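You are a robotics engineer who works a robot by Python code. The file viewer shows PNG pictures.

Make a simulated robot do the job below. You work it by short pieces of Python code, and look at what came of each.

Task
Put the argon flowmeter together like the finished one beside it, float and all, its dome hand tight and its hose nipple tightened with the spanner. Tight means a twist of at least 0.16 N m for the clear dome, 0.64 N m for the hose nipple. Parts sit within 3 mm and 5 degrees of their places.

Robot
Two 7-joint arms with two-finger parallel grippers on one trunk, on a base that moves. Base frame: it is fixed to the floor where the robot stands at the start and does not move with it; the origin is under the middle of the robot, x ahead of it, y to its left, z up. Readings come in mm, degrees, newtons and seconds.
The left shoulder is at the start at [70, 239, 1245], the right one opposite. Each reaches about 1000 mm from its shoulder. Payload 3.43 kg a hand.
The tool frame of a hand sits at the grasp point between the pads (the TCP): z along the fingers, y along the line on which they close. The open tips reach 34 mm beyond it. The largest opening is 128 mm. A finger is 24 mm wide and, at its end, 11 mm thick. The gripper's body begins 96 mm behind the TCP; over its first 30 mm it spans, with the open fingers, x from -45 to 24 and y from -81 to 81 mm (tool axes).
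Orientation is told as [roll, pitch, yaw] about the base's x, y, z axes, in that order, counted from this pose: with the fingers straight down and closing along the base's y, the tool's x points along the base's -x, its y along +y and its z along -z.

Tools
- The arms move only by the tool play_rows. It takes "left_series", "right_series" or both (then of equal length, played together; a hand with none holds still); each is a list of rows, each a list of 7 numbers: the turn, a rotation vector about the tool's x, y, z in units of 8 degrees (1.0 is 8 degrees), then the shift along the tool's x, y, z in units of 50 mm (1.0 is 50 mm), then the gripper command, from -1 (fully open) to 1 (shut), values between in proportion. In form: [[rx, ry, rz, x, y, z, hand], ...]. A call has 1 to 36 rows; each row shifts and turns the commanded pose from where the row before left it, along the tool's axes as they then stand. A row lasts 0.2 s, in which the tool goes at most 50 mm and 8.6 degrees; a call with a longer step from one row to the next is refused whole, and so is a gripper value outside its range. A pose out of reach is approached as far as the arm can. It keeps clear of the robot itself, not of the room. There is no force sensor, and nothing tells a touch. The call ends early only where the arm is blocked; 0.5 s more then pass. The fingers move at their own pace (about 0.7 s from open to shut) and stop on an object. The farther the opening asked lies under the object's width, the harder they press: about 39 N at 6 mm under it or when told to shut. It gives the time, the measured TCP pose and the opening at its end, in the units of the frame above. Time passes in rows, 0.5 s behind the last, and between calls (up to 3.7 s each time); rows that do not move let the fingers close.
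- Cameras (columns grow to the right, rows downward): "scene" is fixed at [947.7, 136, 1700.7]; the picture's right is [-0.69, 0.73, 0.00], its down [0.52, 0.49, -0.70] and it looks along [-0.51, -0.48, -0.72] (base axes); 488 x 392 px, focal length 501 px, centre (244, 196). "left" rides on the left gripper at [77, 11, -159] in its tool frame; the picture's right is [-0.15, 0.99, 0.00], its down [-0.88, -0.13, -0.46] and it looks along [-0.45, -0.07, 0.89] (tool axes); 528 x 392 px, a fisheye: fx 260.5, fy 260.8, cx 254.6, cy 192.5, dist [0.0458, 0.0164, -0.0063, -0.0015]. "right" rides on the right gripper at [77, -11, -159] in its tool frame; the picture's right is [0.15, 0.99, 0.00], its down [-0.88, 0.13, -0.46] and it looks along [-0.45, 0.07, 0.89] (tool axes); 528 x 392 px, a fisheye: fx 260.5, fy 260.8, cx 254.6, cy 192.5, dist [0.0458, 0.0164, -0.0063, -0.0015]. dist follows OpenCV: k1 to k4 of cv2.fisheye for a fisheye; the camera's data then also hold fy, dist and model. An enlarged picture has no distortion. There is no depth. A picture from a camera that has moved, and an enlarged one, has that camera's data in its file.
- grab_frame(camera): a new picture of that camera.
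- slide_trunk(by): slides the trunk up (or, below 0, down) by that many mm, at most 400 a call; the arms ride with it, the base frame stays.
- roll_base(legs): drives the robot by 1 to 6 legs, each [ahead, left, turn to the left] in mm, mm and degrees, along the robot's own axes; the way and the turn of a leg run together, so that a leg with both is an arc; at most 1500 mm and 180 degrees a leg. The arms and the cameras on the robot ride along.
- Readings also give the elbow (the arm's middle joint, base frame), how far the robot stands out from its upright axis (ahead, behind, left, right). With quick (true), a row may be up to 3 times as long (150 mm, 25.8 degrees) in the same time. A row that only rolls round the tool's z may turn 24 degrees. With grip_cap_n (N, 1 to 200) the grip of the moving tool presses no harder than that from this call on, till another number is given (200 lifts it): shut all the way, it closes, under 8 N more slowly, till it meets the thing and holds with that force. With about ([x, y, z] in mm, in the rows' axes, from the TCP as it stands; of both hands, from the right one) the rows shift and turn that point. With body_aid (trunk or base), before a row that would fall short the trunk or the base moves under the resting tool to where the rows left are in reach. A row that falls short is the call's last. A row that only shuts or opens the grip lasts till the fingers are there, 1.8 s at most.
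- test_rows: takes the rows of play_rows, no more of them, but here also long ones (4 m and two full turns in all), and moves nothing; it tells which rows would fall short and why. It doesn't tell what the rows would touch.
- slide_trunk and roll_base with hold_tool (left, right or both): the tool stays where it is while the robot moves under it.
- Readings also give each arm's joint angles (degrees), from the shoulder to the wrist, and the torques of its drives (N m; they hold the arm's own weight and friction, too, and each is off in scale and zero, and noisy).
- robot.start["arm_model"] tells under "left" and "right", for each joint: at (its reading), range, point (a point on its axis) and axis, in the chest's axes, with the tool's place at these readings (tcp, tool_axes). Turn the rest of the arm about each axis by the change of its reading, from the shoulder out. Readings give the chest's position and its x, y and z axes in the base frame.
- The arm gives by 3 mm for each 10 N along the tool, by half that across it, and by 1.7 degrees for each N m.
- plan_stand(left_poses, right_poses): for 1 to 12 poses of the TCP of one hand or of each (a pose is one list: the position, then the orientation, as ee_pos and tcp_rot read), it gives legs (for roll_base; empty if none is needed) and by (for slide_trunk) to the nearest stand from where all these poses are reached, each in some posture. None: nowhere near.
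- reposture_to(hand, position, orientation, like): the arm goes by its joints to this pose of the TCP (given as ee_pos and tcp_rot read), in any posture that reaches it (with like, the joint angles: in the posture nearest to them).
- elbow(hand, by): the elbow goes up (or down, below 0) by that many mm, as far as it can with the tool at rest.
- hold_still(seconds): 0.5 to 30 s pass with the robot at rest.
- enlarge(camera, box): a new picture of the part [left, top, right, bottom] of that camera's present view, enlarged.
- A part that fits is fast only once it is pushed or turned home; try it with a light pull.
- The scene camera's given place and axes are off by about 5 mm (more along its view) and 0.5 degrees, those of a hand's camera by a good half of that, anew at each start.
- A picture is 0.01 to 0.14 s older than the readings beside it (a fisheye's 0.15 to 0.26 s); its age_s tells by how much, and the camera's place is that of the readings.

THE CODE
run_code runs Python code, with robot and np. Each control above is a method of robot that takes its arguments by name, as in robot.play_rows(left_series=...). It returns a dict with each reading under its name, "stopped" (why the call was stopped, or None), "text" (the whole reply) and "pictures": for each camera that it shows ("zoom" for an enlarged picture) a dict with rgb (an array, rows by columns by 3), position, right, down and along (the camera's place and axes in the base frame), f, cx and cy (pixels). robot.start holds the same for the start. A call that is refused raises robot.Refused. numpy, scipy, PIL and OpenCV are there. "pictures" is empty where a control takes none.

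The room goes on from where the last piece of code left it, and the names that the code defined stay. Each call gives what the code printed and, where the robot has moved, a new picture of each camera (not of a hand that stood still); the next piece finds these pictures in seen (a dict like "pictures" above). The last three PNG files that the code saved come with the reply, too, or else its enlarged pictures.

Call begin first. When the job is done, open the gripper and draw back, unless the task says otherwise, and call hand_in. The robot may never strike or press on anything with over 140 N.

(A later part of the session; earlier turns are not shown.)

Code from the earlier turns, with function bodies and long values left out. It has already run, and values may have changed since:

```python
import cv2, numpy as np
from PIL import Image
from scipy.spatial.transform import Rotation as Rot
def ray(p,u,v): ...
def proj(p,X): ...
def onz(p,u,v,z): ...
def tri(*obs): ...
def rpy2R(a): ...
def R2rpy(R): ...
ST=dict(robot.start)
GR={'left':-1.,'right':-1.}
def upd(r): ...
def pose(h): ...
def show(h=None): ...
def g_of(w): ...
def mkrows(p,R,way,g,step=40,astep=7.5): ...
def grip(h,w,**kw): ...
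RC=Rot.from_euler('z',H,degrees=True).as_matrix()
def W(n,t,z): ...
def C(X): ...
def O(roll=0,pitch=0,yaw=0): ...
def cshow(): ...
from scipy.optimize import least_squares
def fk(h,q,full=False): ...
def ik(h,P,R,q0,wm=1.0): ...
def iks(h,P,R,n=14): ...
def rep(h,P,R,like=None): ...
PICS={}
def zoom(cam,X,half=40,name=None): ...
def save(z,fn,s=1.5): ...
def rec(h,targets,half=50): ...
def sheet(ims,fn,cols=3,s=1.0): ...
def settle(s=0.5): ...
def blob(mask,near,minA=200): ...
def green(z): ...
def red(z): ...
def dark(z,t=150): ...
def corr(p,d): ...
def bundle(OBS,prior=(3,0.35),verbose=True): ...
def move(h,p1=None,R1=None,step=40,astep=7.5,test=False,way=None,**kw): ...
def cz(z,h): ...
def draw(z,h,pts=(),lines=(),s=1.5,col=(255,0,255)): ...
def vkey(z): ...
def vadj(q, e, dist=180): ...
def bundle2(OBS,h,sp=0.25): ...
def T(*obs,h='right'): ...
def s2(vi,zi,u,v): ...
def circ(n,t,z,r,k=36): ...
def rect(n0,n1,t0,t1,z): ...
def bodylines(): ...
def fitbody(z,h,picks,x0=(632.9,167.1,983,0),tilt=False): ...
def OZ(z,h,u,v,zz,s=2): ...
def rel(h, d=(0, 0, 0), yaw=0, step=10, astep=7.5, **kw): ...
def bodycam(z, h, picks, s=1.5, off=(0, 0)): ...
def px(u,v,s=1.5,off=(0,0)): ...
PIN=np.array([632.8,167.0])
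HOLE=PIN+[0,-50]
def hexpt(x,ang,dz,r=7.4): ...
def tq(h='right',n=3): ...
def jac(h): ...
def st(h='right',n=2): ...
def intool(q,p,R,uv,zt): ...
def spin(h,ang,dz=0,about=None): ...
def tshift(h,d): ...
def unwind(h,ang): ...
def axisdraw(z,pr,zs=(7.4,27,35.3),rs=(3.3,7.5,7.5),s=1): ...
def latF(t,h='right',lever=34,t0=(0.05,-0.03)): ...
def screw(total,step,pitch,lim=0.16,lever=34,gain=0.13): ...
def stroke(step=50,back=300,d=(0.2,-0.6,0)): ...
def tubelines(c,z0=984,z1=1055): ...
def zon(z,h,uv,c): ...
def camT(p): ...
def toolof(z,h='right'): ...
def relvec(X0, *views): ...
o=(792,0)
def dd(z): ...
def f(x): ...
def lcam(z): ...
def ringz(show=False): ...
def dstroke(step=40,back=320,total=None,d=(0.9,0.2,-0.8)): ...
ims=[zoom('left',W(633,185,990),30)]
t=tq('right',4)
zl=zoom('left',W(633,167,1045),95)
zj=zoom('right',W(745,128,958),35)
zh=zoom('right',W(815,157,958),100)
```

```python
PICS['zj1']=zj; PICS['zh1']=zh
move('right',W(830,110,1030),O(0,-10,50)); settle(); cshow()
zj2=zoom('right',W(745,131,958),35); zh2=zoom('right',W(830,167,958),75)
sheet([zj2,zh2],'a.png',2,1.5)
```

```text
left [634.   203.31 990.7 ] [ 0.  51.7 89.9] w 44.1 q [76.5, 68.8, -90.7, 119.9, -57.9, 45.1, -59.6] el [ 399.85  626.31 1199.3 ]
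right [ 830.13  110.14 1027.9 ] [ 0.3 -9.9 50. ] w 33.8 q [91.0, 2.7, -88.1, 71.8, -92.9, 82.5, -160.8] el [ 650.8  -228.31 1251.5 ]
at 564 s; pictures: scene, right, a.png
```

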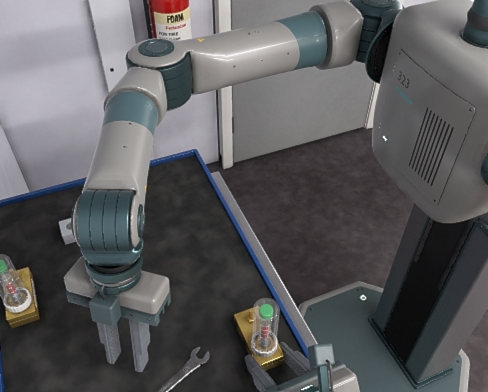

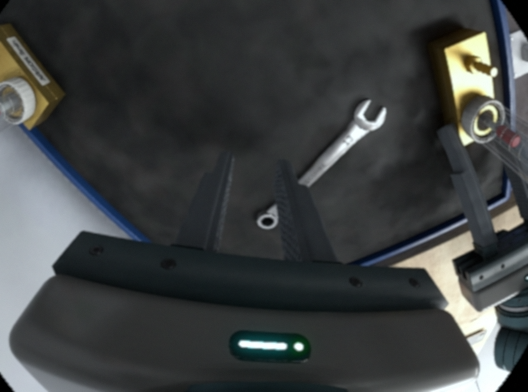

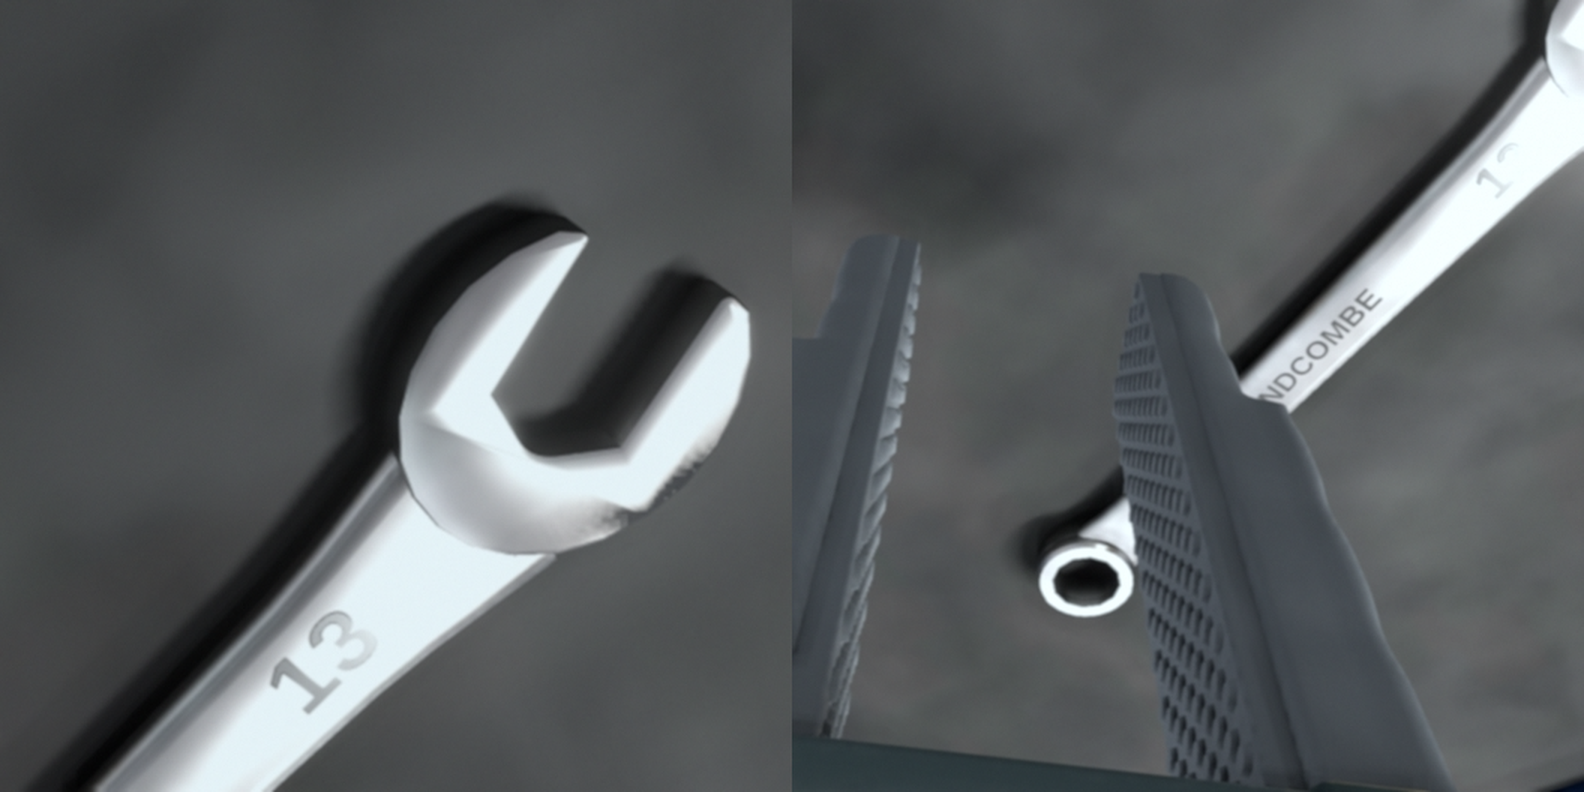

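```python
for n,a,b in [('A',(484,338),(492,397)),('B',(641,310),(622,446)),('tipA',(464,150),(587,237)),('tipB',(628,120),(728,300))]:
    print(n,T((zj,*px(*a)),(zj2,*px(*b))),OZ(zj,'right',*a,961.5,1.5))
print('ring',T((zh,*px(1208,641,off=o)),(zh2,*px(1086,581,off=o))))
print('E',T((zh,*px(1249,347,off=o)),(zh2,*px(1370,300,off=o))))
for uv in [(1226,350),(1276,356),(1203,520),(1247,525),(1236,240),(1297,246)]: print(OZ(zh,'right',uv[0]-792,uv[1],960,1.5))
print(OZ(zh,'right',1208-792,641,963,1.5))
```

```text
A (array([735.48, 131.09, 963.71]), [0.32, 0.32]) [735.01 131.12 961.5 ]
B (array([727.03, 141.67, 963.12]), [0.24, 0.24]) [726.63 141.76 961.5 ]
tipA (array([724.48, 122.52, 962.37]), [0.25, 0.25]) [724.13 122.46 961.5 ]
tipB (array([716.23, 133.16, 963.93]), [0.21, 0.21]) [715.65 133.25 961.5 ]
ring (array([866.16, 193.18, 964.95]), [0.39, 0.39])
E (array([786.43, 159.06, 964.99]), [0.05, 0.05])
[790.8  155.18 960.  ]
[785.82 167.19 960.  ]
[834.73 173.66 960.  ]
[829.99 185.22 960.  ]
[766.76 143.79 960.  ]
[760.66 157.47 960.  ]
[866.71 193.71 963.  ]
at 564 s; pictures: none, as the robot has not moved
```

```python
SG=np.array([806.5,168.5]); GR['right']=g_of(28)
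move('right',W(*SG,1030),O(0,0,22.6)); move('right',W(*SG,1003),O(0,0,22.6),step=10); st()
z=zoom('right',W(790,161,960),90); p,R=toolof(z); c=C(p); print(c)
e=np.array([np.cos(np.radians(22.6)),np.sin(np.radians(22.6))]); e2=np.array([-e[1],e[0]])
L=[[W(*(c[:2]+s*e2*6.5-90*e),961),W(*(c[:2]+s*e2*6.5+60*e),961)] for s in(-1,1)]
Image.fromarray(draw(z,'right',lines=L,s=2)).save('a.png')
```

```text
[ 807.57  167.83 1001.8 ] [ 0.2  0.1 22.6] w 28.1 J7 -136.9 tq [31.22  0.21  8.1  -0.19  0.06 -0.04  0.08]
[ 807.92  169.43 1002.25]
at 568 s; pictures: scene, right, a.png
```

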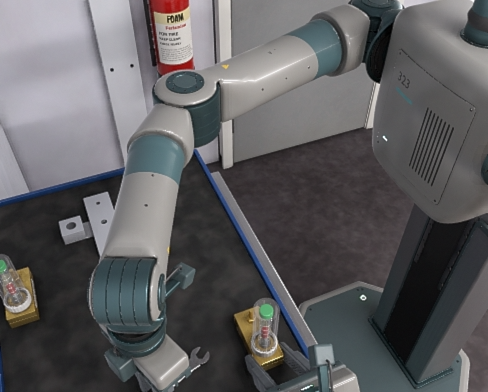

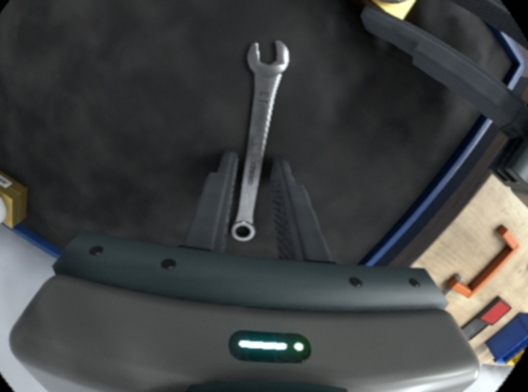

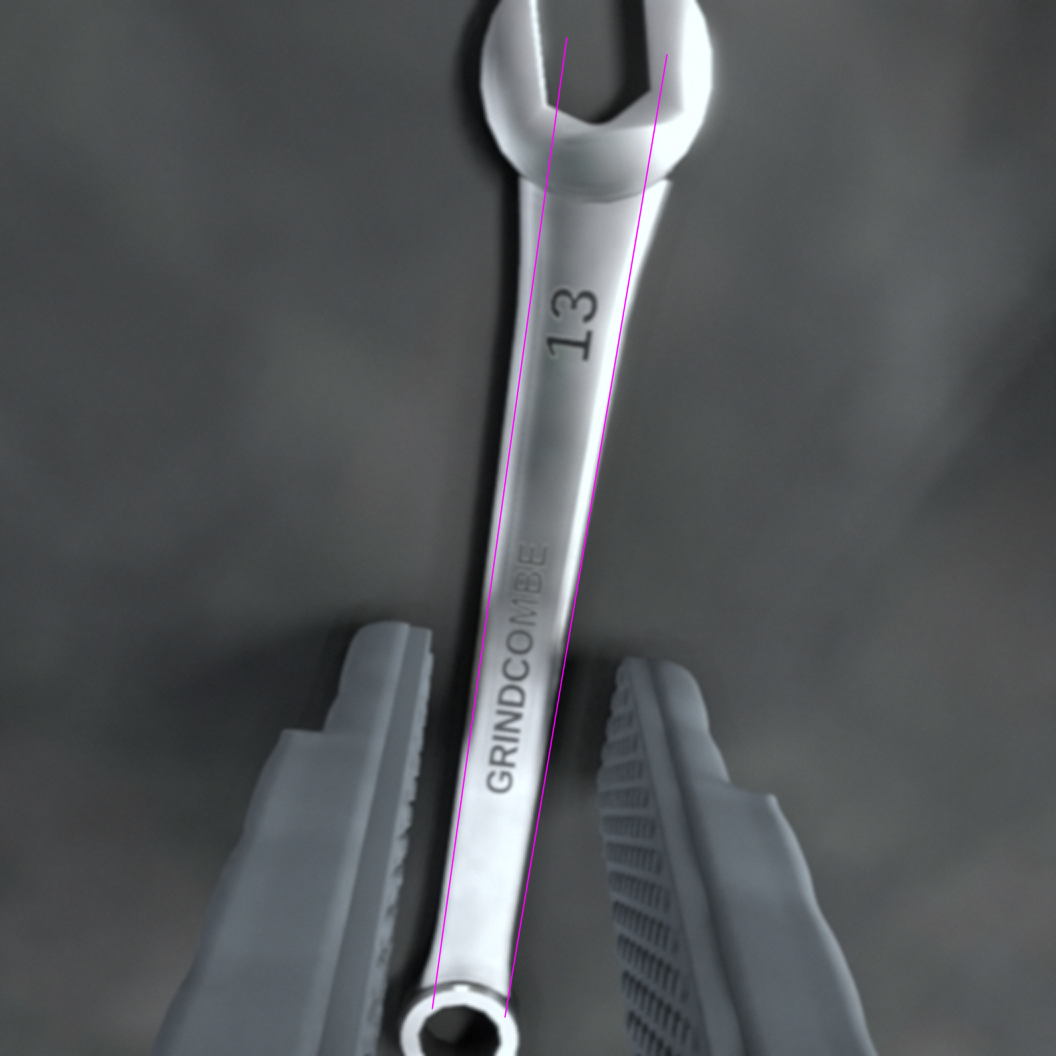

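```python
tshift('right',(0,-0.9,0)); rel('right',(0,0,-8),step=3); tb=st(n=3)
for i in range(5):
    rel('right',(0,0,-1.2)); t=st()
    if t[0]<tb[0]-1.3 and t[2]<tb[2]-0.5: print('touch'); break
```

```text
[808.29 168.68 994.2 ] [ 0.2  0.1 22.6] w 28.1 J7 -136.9 tq [31.52 -0.01  8.04 -0.21  0.05 -0.03  0.05]
[808.3  168.91 994.  ] [ 0.1  0.1 22.6] w 28.3 J7 -136.9 tq [29.99 -1.06  7.5   0.07  0.17 -0.27  0.04]
touch
at 572 s; pictures: scene, right
```

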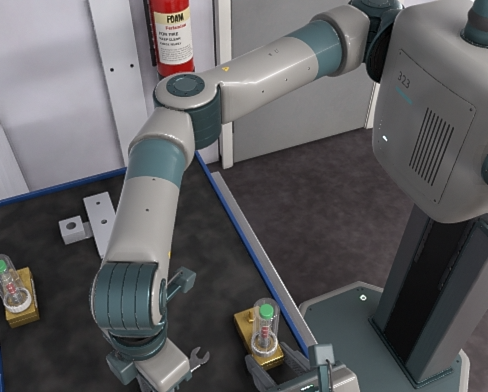

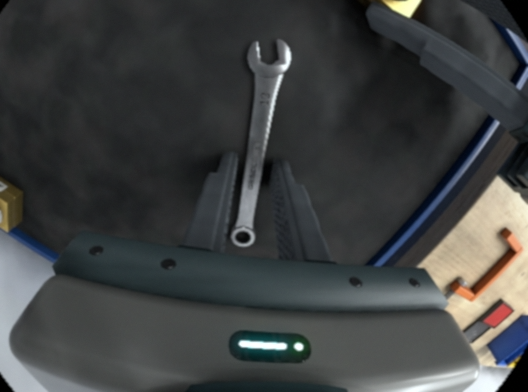

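```python
rel('right',(0,0,-1.0)); t=st()
z0=zoom('right',W(806,168,960),40)
rel('right',(0,0,2.3)); t=st()
sheet([z0,zoom('right',W(806,168,960),40)],'a.png',2,1.3)
```

```text
[808.3  168.91 994.  ] [ 0.1  0.  22.6] w 28.3 J7 -136.9 tq [28.26 -1.01  6.96  0.08  0.21 -0.53  0.04]
[807.34 169.36 994.8 ] [ 0.2  0.1 22.6] w 28.1 J7 -137.0 tq [31.2   0.14  8.21  0.2   0.13 -0.12  0.06]
at 575 s; pictures: scene, a.png
```

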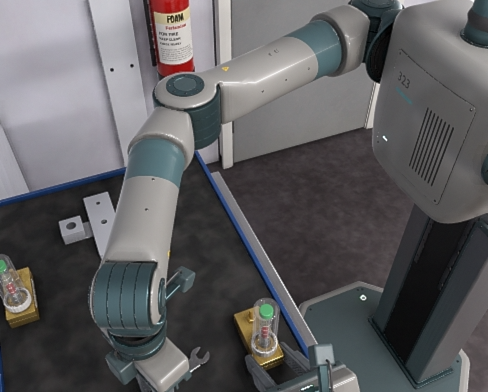

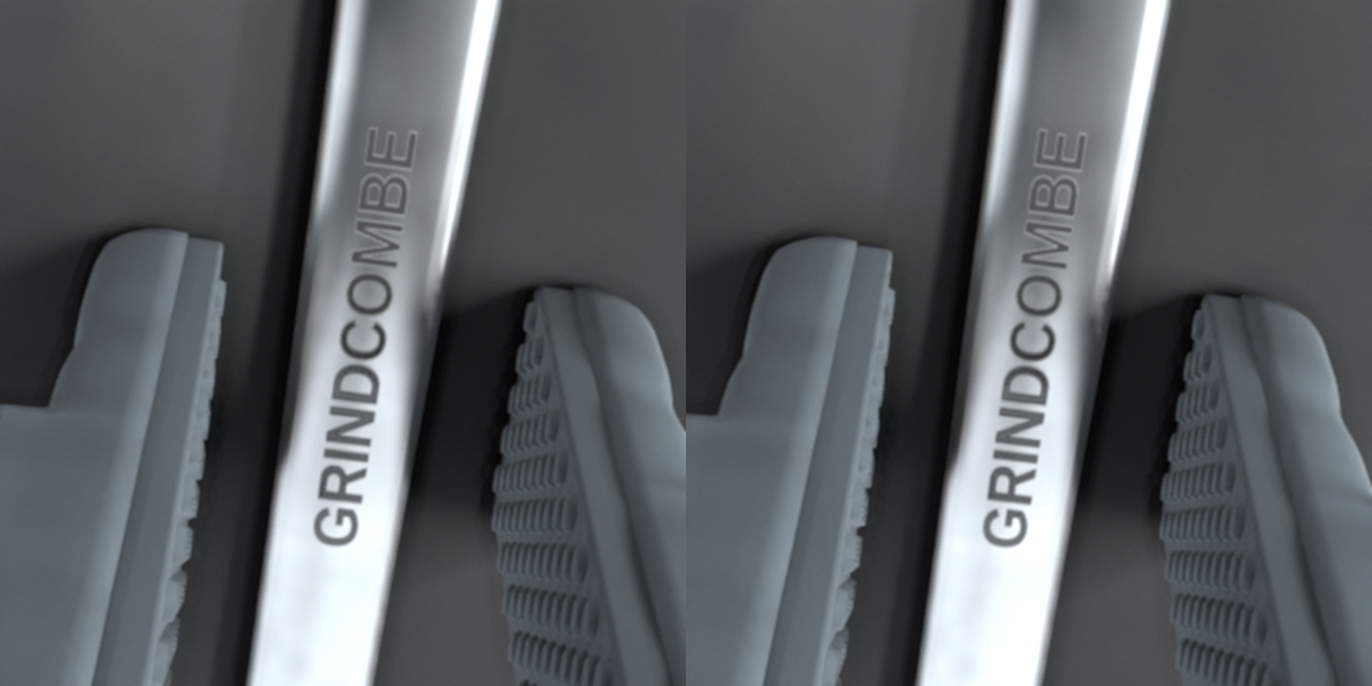

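```python
grip('right',0,grip_cap_n=200); st()
SPICK=pose('right')
def tz(pt,half):
    p,R=pose('right'); return zoom('right',p+R@np.array(pt,float),half)
zj0=tz((85,0,31),35); PICS['jaw_on_table']=zj0
rel('right',(0,0,20),step=4); st()
zj=tz((85,0,31),35); zf=robot.grab_frame(camera='left')['pictures']['left']
zl=zoom('left',W(790,160,985),110)
sheet([zj0,zj,zl],'a.png',3,1)
```

```text
right width 12.5
[807.15 169.28 994.8 ] [ 0.1  0.1 22.6] w 12.5 J7 -137.0 tq [31.16  0.33  7.86  0.04  0.03 -0.09  0.09]
[ 806.59  169.58 1014.3 ] [ 0.1  0.1 22.6] w 12.5 J7 -137.0 tq [31.93  0.28  8.25 -0.26  0.08 -0.02  0.05]
at 579 s; pictures: scene, right, a.png
```

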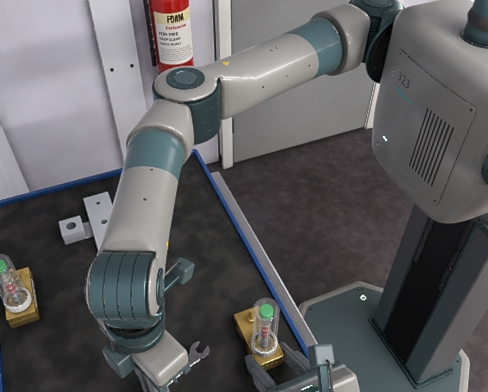

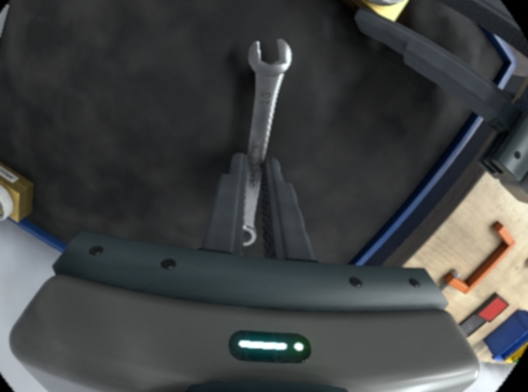

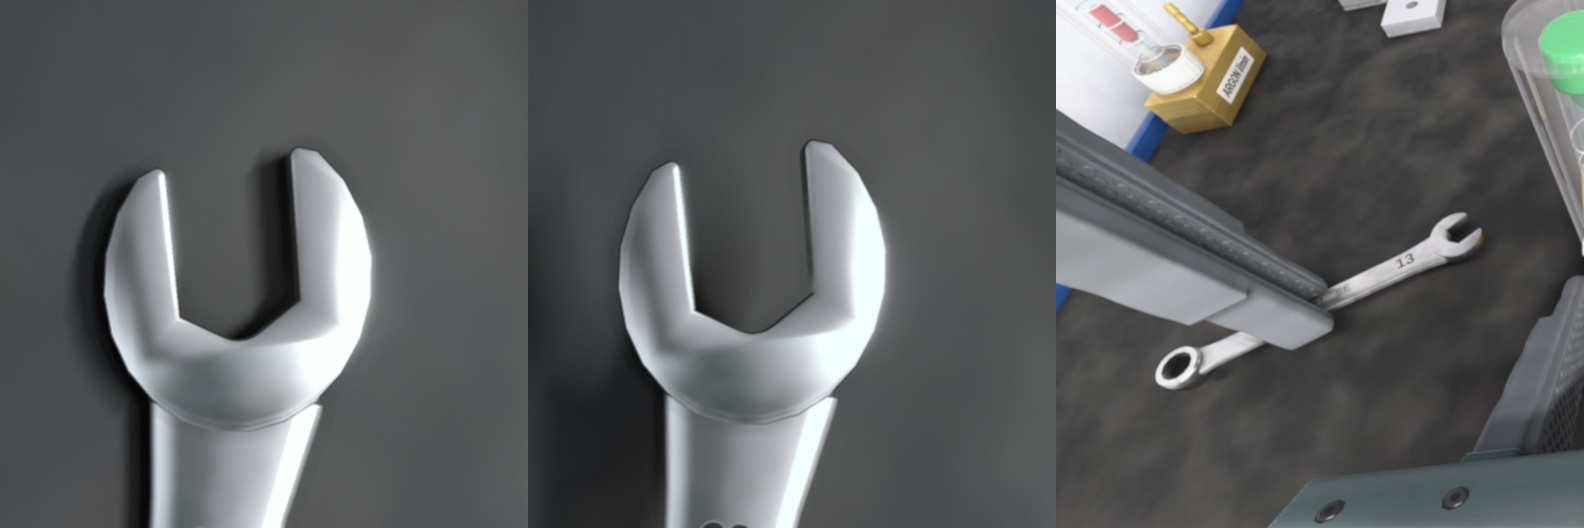

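```python
def jaw(z,A,B,tA,tB,zt=29.5):
    p,R=toolof(z); q=cz(z,'right'); a,b,ta,tb=[intool(q,p,R,uv,zt) for uv in (A,B,tA,tB)]
    u=(ta-a)+(tb-b); u/=np.linalg.norm(u); c=(a+b)/2+u*3.9
    print('gap',np.linalg.norm(a-b),'centre',c,'open dir angle (tool)',np.degrees(np.arctan2(u[1],u[0]))); return c,u
JC,JU=jaw(zj,(694-528,310),(813-528,293),(678-528,166),(806-528,147))
def spanpose(hexc,thro,out,z):
    # thro: cart angle from hex centre toward the jaw's throat
    for yaw in [thro-15.0]:
        for k in range(3):
            R=O(0,0,yaw); u=C(R@JU); ang=np.degrees(np.arctan2(-u[1],-u[0])); yaw+=(thro-ang+180)%360-180
    R=O(0,0,yaw); u=C(R@JU); c=C(R@JC)
    P=np.array([hexc[0]-out*u[0]-c[0],hexc[1]-out*u[1]-c[1],z]); return W(*P),R
HX=np.array([633.3,118.3])
P,Rr=spanpose(HX,-17,25,1035); print(C(P),R2rpy(RC.T@Rr))
move('right',way=[(W(800,150,1060),O(0,0,10)),(P+[0,0,25],Rr),(P,Rr)],step=20); st()
zr=zoom('right',W(645,115,995),45); zl=zoom('left',W(655,112,995),60)
sheet([zr,zl],'a.png',2,1.5)
```

```text
gap 13.09311325821456 centre [87.81 -2.08 29.5 ] open dir angle (tool) -15.066145486304695
[ 732.72   66.13 1035.  ] [  0.     0.   -32.07]
[ 732.7    66.13 1034.9 ] [  0.    0.3 -32.1] w 12.5 J7 -66.1 tq [30.68  0.41 10.59 -0.73  0.07 -0.06  0.04]
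at 582 s; pictures: scene, right, a.png
```

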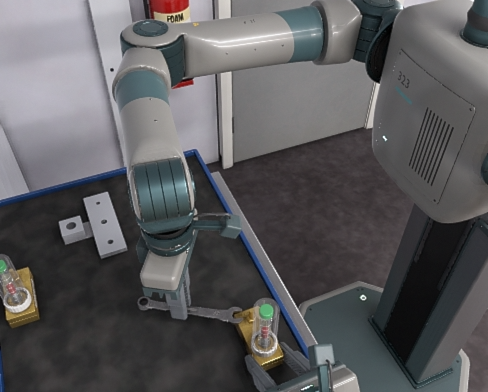

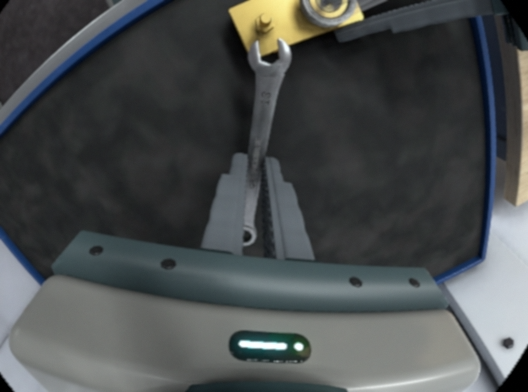

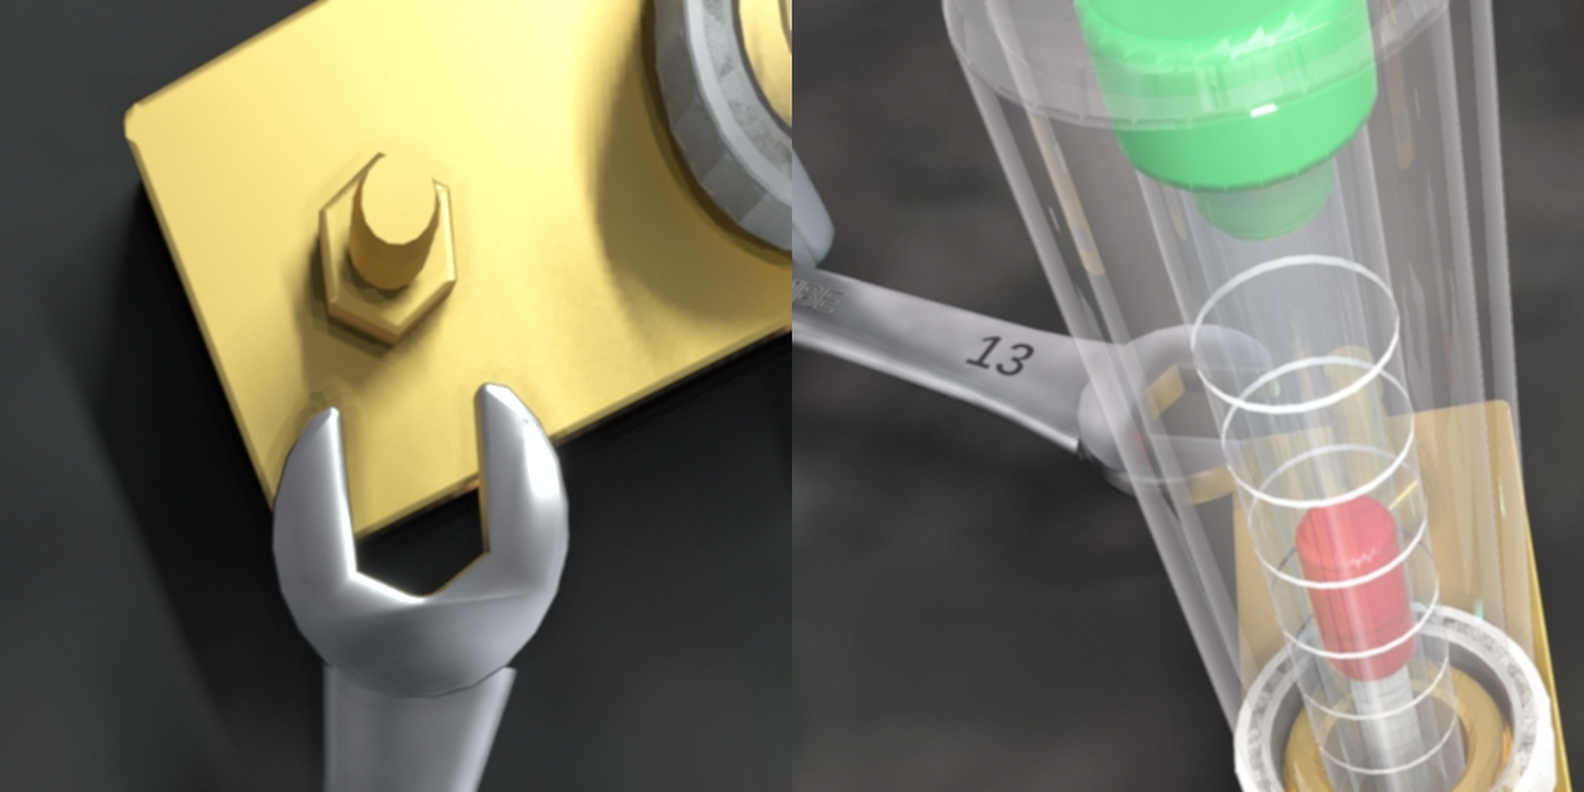

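```python
def hexfit(z,pts,zz=991.3,s=1.5,idx=None):
    P=np.array([OZ(z,'right',u,v,zz,s)[:2] for u,v in pts]); idx=range(len(pts)) if idx is None else idx
    f=lambda x:np.concatenate([x[:2]+x[3]*np.array([np.cos(np.radians(x[2]+60*i)),np.sin(np.radians(x[2]+60*i))])-p for i,p in zip(idx,P)])
    c=P.mean(0); so=least_squares(f,[*c,np.degrees(np.arctan2(*(P[0]-c)[::-1]))-60*list(idx)[0],7.4]); print('hex',so.x,'res',np.abs(so.fun).max()); return so.x
hx=hexfit(zr,[(396,333),(456,279),(449,186),(381,153),(320,212),(328,302)])
JC,JU=jaw(zr,(356,571),(488,551),(336,409),(481,387))
p,R=toolof(zr); jc=C(p+R@JC); u=C(R@JU); print('jaw',jc,np.degrees(np.arctan2(-u[1],-u[0])),'tool',C(p))
off=np.array([*HOLE])+[0,0.5]-hx[:2]
A=OZ(zr,'right',356,571,jc[2],1.5); B=OZ(zr,'right',488,551,jc[2],1.5); tB=OZ(zr,'right',481,387,jc[2],1.5); tA=OZ(zr,'right',336,409,jc[2],1.5)
L=[[W(X[0]+off[0],X[1]+off[1],jc[2]+dz) for X in (tA,A,B,tB)] for dz in (0,-6)]
Image.fromarray(draw(lcam(zl),None,lines=L+[rect(PIN[0]-21.8,PIN[0]+21.8,PIN[1]-69.3,PIN[1]+25.5,983)],s=2.2)).save('a.png')
```

```text
hex [635.   119.23 -16.16   7.42] res 0.16567126805833254
gap 20.985505406208045 centre [65.34 24.24 29.5 ] open dir angle (tool) -18.15933498798649
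jaw [ 691.53  122.15 1006.09] -14.121735790152728 tool [ 734.02   66.66 1035.13]
at 582 s; pictures: a.png
```

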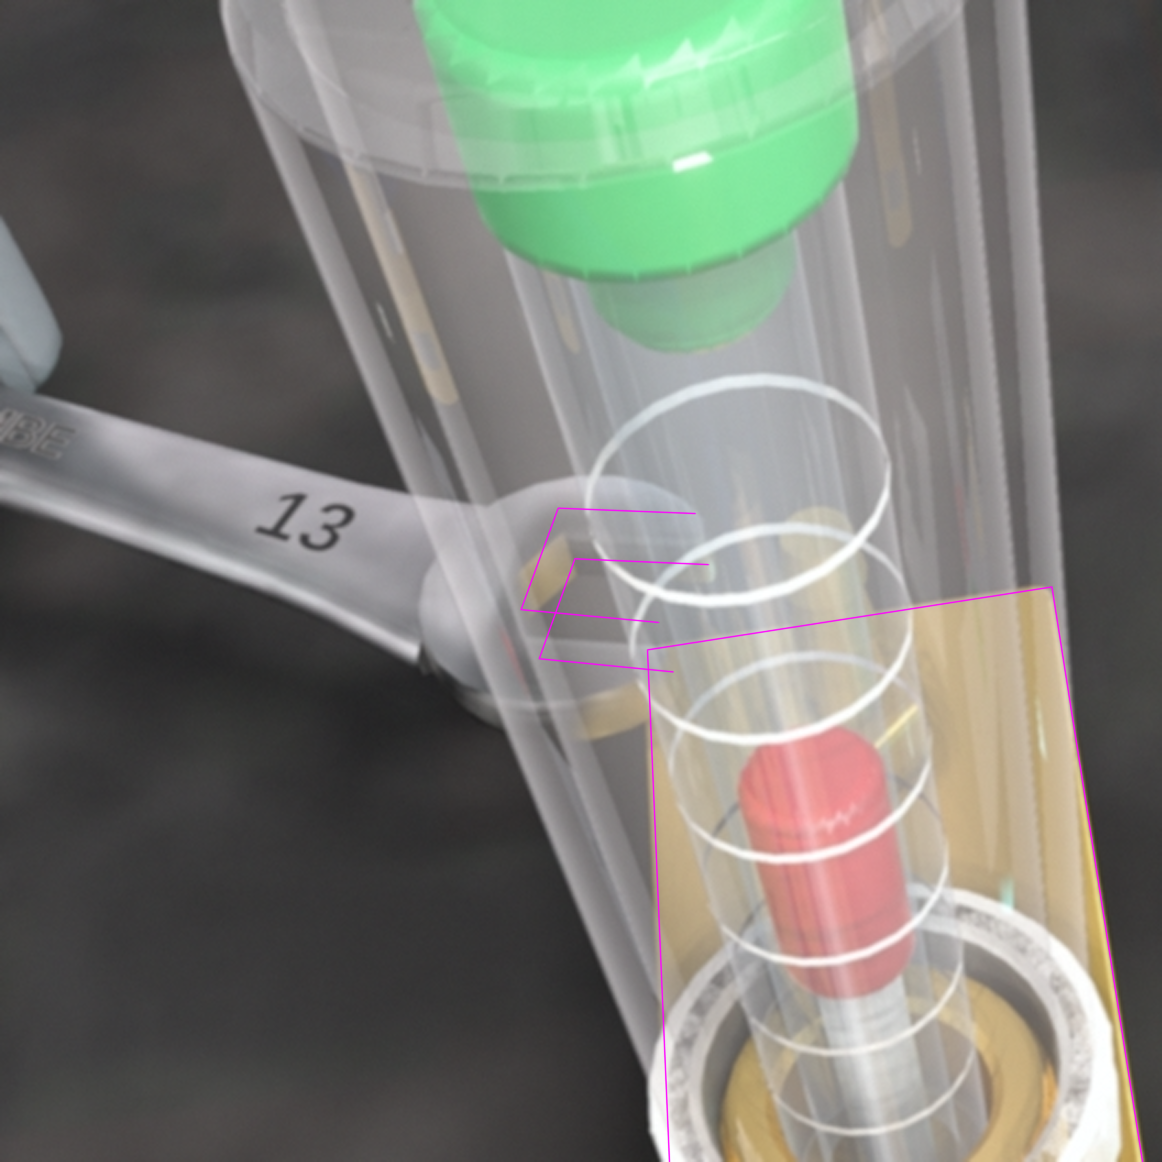

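```python
JC,JU=jaw(zr,px(356,571),px(488,551),px(336,409),px(481,387),32)
def relspan(z,hx,out,dz,thro=None):
    p,R=toolof(z); jc=C(p+R@JC); u=C(R@JU); a=np.degrees(np.arctan2(-u[1],-u[0]))
    th=hx[2] if thro is None else thro
    tgt=hx[:2]+out*np.array([np.cos(np.radians(th)),np.sin(np.radians(th))]); d=tgt-jc[:2]; dy=th-a
    print('jaw',jc,'angle',a,'-> move',d,'turn',dy)
    pr,Rr=pose('right')
    dv=np.r_[d,dz]; n=int(max(1,np.ceil(np.linalg.norm(dv)/3),np.ceil(abs(dy)/2)))
    rows=mkrows(np.zeros(3),Rr,[(W(*dv),Rot.from_euler('z',dy,degrees=True).as_matrix()@Rr)],GR['right'],np.linalg.norm(dv)/n+1e-6,8)
    return upd(robot.play_rows(right_series=rows,about=[float(x) for x in JC]))
relspan(zr,hx,18,-11); t=st()
zr=zoom('right',W(643,116,990),35); zl=zoom('left',W(650,114,988),40)
sheet([zr,zl],'a.png',2,1.5)
```

```text
gap 13.307195036428574 centre [88.05 -2.1  32.  ] open dir angle (tool) -15.27622077802436
jaw [ 658.25  112.01 1003.78] angle -17.00492289148665 -> move [-5.96  2.2 ] turn 0.8477124690043567
[ 727.56   67.17 1022.9 ] [ -0.1   0.4 -31.4] w 12.5 J7 -66.3 tq [29.87  0.44 10.58 -0.51  0.09 -0.05  0.07]
at 585 s; pictures: scene, right, a.png
```

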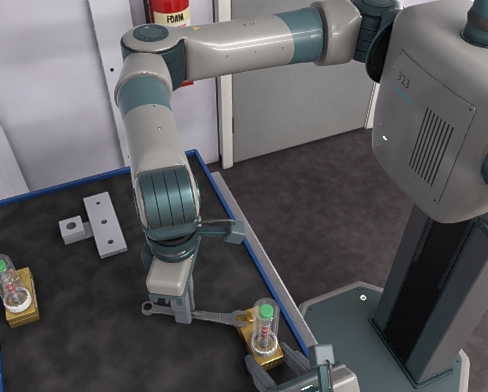

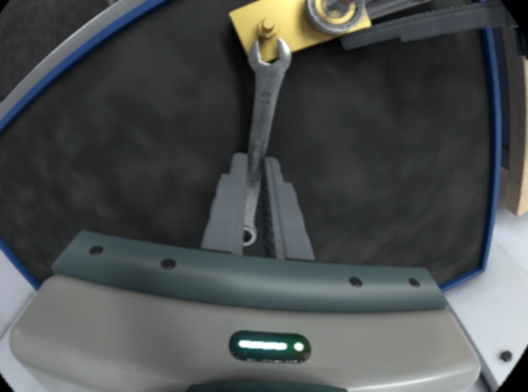

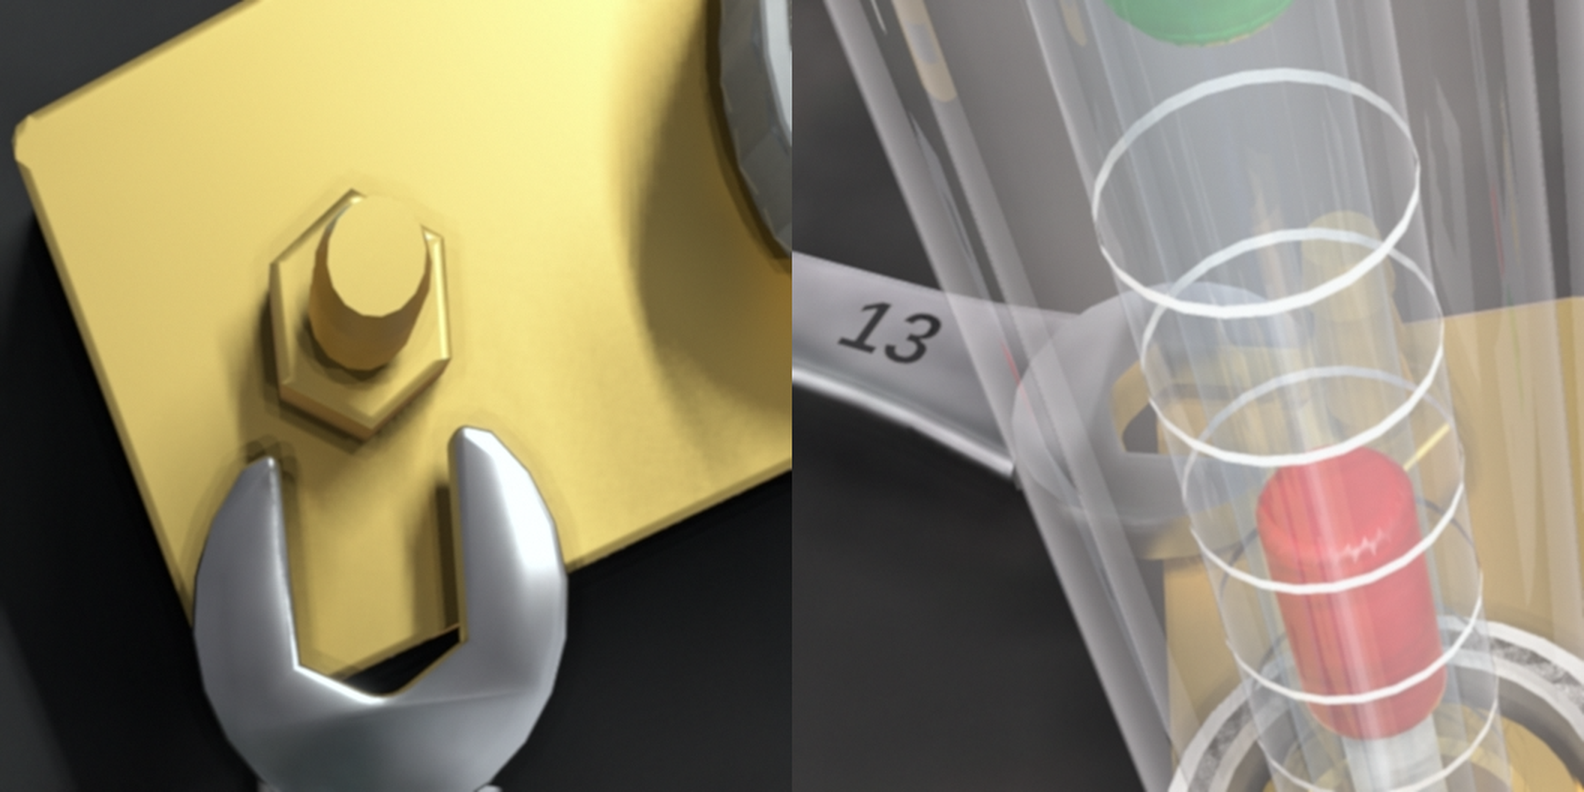

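```python
hx=hexfit(zr,[(368,425),(451,358),(444,235),(352,189),(271,264),(281,388)])
JC,JU=jaw(zr,px(297,666),px(467,641),px(275,464),px(452,436),32)
p,R=toolof(zr); jc=C(p+R@JC)
off=np.array([*HOLE])+[0,0.5]-hx[:2]
B=OZ(zr,'right',467,641,jc[2],1.5)
oo,dd=ray(lcam(zl),*px(1122,452,off=o)); oo,dd=C(oo),C(dd); s=(B[1]+off[1]-oo[1])/dd[1]; print('B from left',oo+s*dd,'B',B[:2]+off,jc)
```

```text
hex [635.13 117.41 -15.85   7.47] res 0.2881667692817018
gap 13.560485416778672 centre [87.88 -2.16 32.  ] open dir angle (tool) -15.784219423102366
B from left [656.65 117.17 991.39] B [656.26 117.17] [653.01 111.59 992.56]
at 585 s; pictures: none, as the robot has not moved
```

```python
relspan(zr,hx,14.5,-1.0,thro=-16); t=st(); print(latF(t))
zr=zoom('right',W(640,116,990),28); save(zr,'a.png',2)
```

```text
jaw [653.01 111.59 992.56] angle -15.390691203303483 -> move [-3.94  1.82] turn -0.6093087966965172
[ 724.8    70.78 1023.5 ] [ -0.1   0.3 -31.8] w 12.5 J7 -65.1 tq [30.02 -0.1  10.53 -0.21  0.15 -0.13  0.09]
[-0.32  0.41]
at 587 s; pictures: scene, a.png
```

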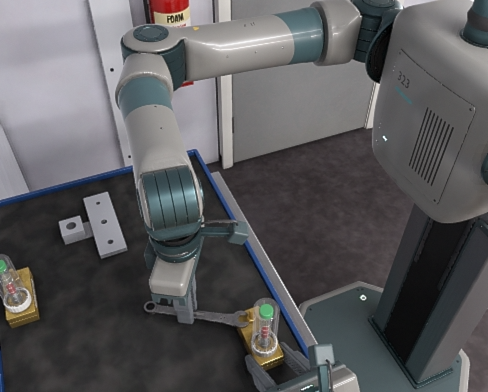

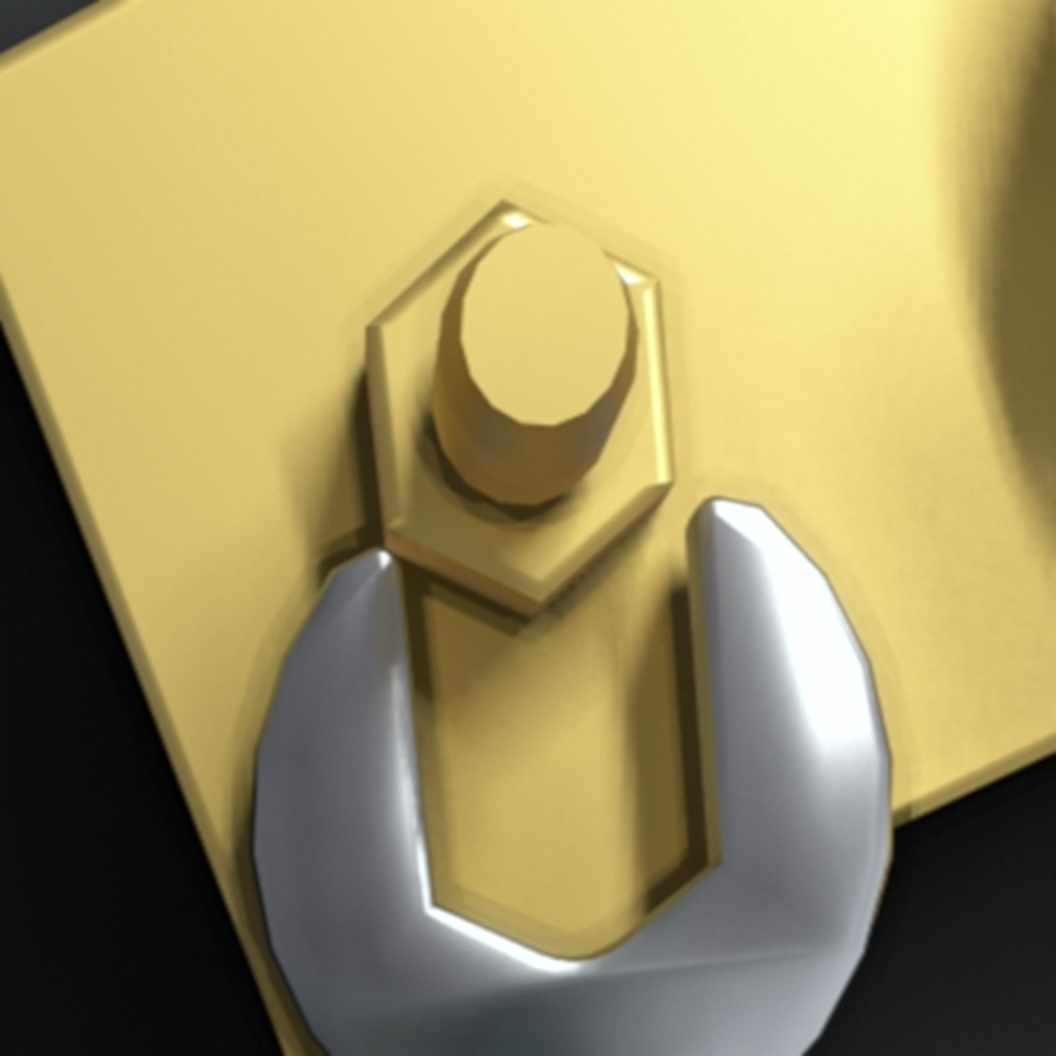

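```python
U=np.array([-np.cos(np.radians(-16)),-np.sin(np.radians(-16))]); V=np.array([U[1],-U[0]]); print(U,V)
rel('right',(*(-0.7*V),0))
ims=[]
for s in (3,3.5,3.5):
    rel('right',(*(s*U),0),step=1.5); t=st(); F=latF(t); print('F along',F@U,'across',F@V)
    ims.append(zoom('right',W(638,116,990),28))
    if np.linalg.norm(F)>4: break
sheet(ims,'a.png',3,1)
```

```text
[-0.96  0.28] [0.28 0.96]
[ 721.75   69.78 1022.6 ] [ -0.1   0.3 -31.8] w 12.5 J7 -64.6 tq [30.27 -0.23 10.57 -0.43  0.09 -0.14  0.11]
F along 0.21400387460815568 across 0.3769714792315309
[ 719.05   71.23 1023.5 ] [ -0.1   0.2 -31.9] w 12.5 J7 -63.8 tq [29.59  0.52 10.39 -0.38  0.16  0.17 -0.01]
F along 0.2714911135333833 across -0.7834244812025525
[ 715.39   71.39 1022.2 ] [ -0.2   0.2 -31.8] w 12.5 J7 -63.3 tq [29.52  0.32 10.41 -0.41  0.15  0.08 -0.01]
F along 0.26912494830512707 across -0.46612829332204514
at 593 s; pictures: scene, right, a.png
```

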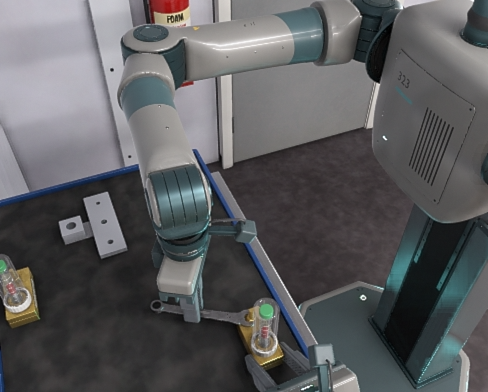

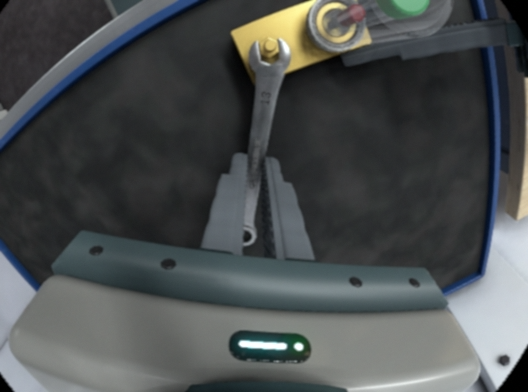

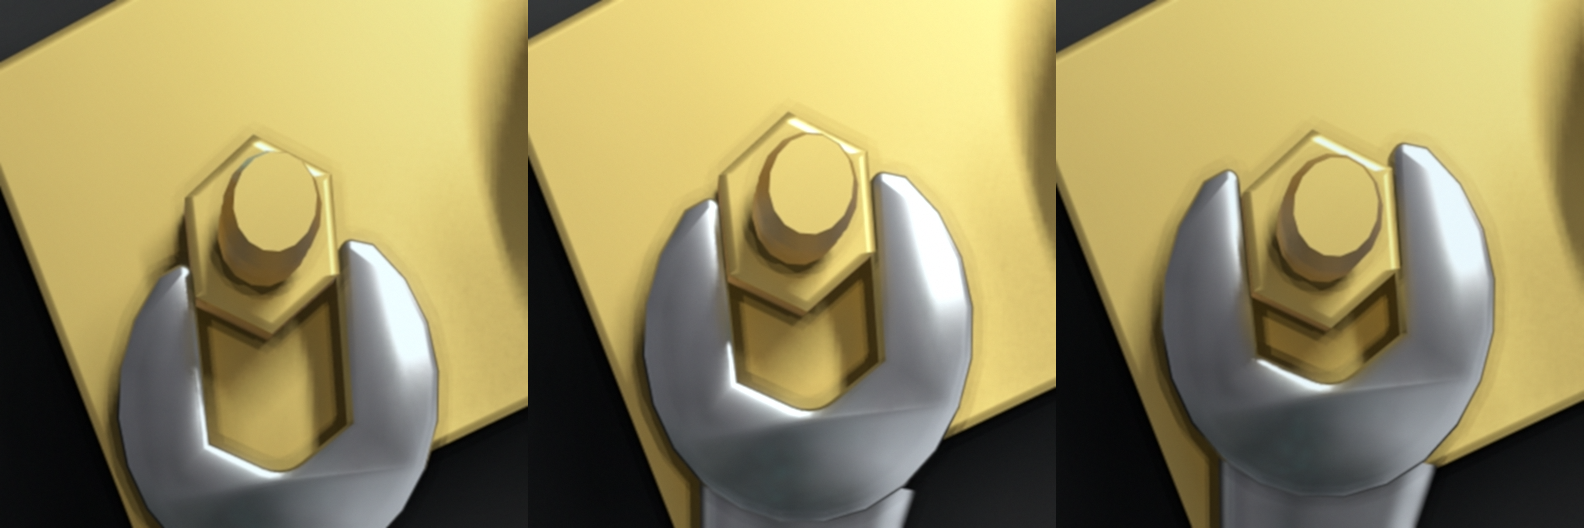

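```python
rel('right',(*(4.7*U),0),step=1.5); t=st(n=3); print(latF(t))
T0=np.array([0.08,-0.055,0.05])
def niptq(t):
    F=latF(t,t0=T0[:2]); p,R=pose('right'); r=-C(R@JC)[:2]/1000
    cw=-(r[0]*F[1]-r[1]*F[0]); rad=F@r/np.linalg.norm(r)
    return cw+(t[6]-T0[2]),cw,t[6]-T0[2],rad
def turn(a):
    n=int(np.ceil(abs(a)/1.0))
    return upd(robot.play_rows(right_series=[[0,0,a/n/8,0,0,0,GR['right']]]*n,about=[float(x) for x in JC]))
def jz(): 
    return robot.enlarge(camera='right',box=[235,18,305,88])['pictures']['zoom']
ims=[jz()]; SA=0; print(np.round(niptq(t),2),ST['left_joint torques'])
for i in range(5):
    turn(2); SA+=2; t=tq('right',3); q=niptq(t); print(SA,R2rpy(RC.T@pose('right')[1]).round(1),'tq',np.round(q,2),'w',ST['right_grip_width'],t,ST['left_joint torques']); ims.append(jz())
    if q[0]>0.8: break
sheet(ims,'a.png',3,1)
```

```text
[ 710.03   72.44 1024.  ] [ -0.1   0.1 -31.8] w 12.5 J7 -62.5 tq [29.47 -1.07 11.16  0.42  0.78 -0.34  0.03]
[-2.6   1.35]
[-0.01  0.02 -0.02 -2.79] [14.18, 3.43, 5.02, -0.35, 0.0, -1.28, 0.78]
2 [ -0.2   0.  -33.7] tq [ 0.05  0.03  0.02 -1.3 ] w 12.5 [29.17 -0.33 10.54  0.05  0.43 -0.14  0.07] [13.82, 3.73, 5.2, 0.08, 0.64, -1.39, 0.29]
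4 [  0.    0.  -35.4] tq [ 0.16  0.1   0.07 -0.99] w 12.5 [29.05 -0.18 10.14  0.15  0.46  0.06  0.12] [13.69, 4.19, 5.73, -0.02, 0.77, -1.53, 0.28]
6 [  0.1   0.1 -37.6] tq [ 0.3   0.12  0.18 -0.7 ] w 12.5 [28.96  0.17 10.12 -0.16  0.43  0.14  0.23] [13.46, 4.54, 5.79, 0.01, 0.75, -1.46, 0.38]
8 [  0.1  -0.1 -39.4] tq [0.36 0.12 0.23 0.35] w 12.5 [29.13  0.9  10.13 -0.65  0.22  0.31  0.28] [13.94, 3.94, 5.63, 0.34, 0.31, -1.38, 0.88]
10 [  0.1   0.1 -41.3] tq [0.44 0.11 0.33 0.02] w 12.5 [28.93  0.76 10.15 -0.68  0.28  0.21  0.38] [14.62, 4.28, 5.17, -0.36, 0.24, -1.55, 0.92]
at 607 s; pictures: scene, right, a.png
```

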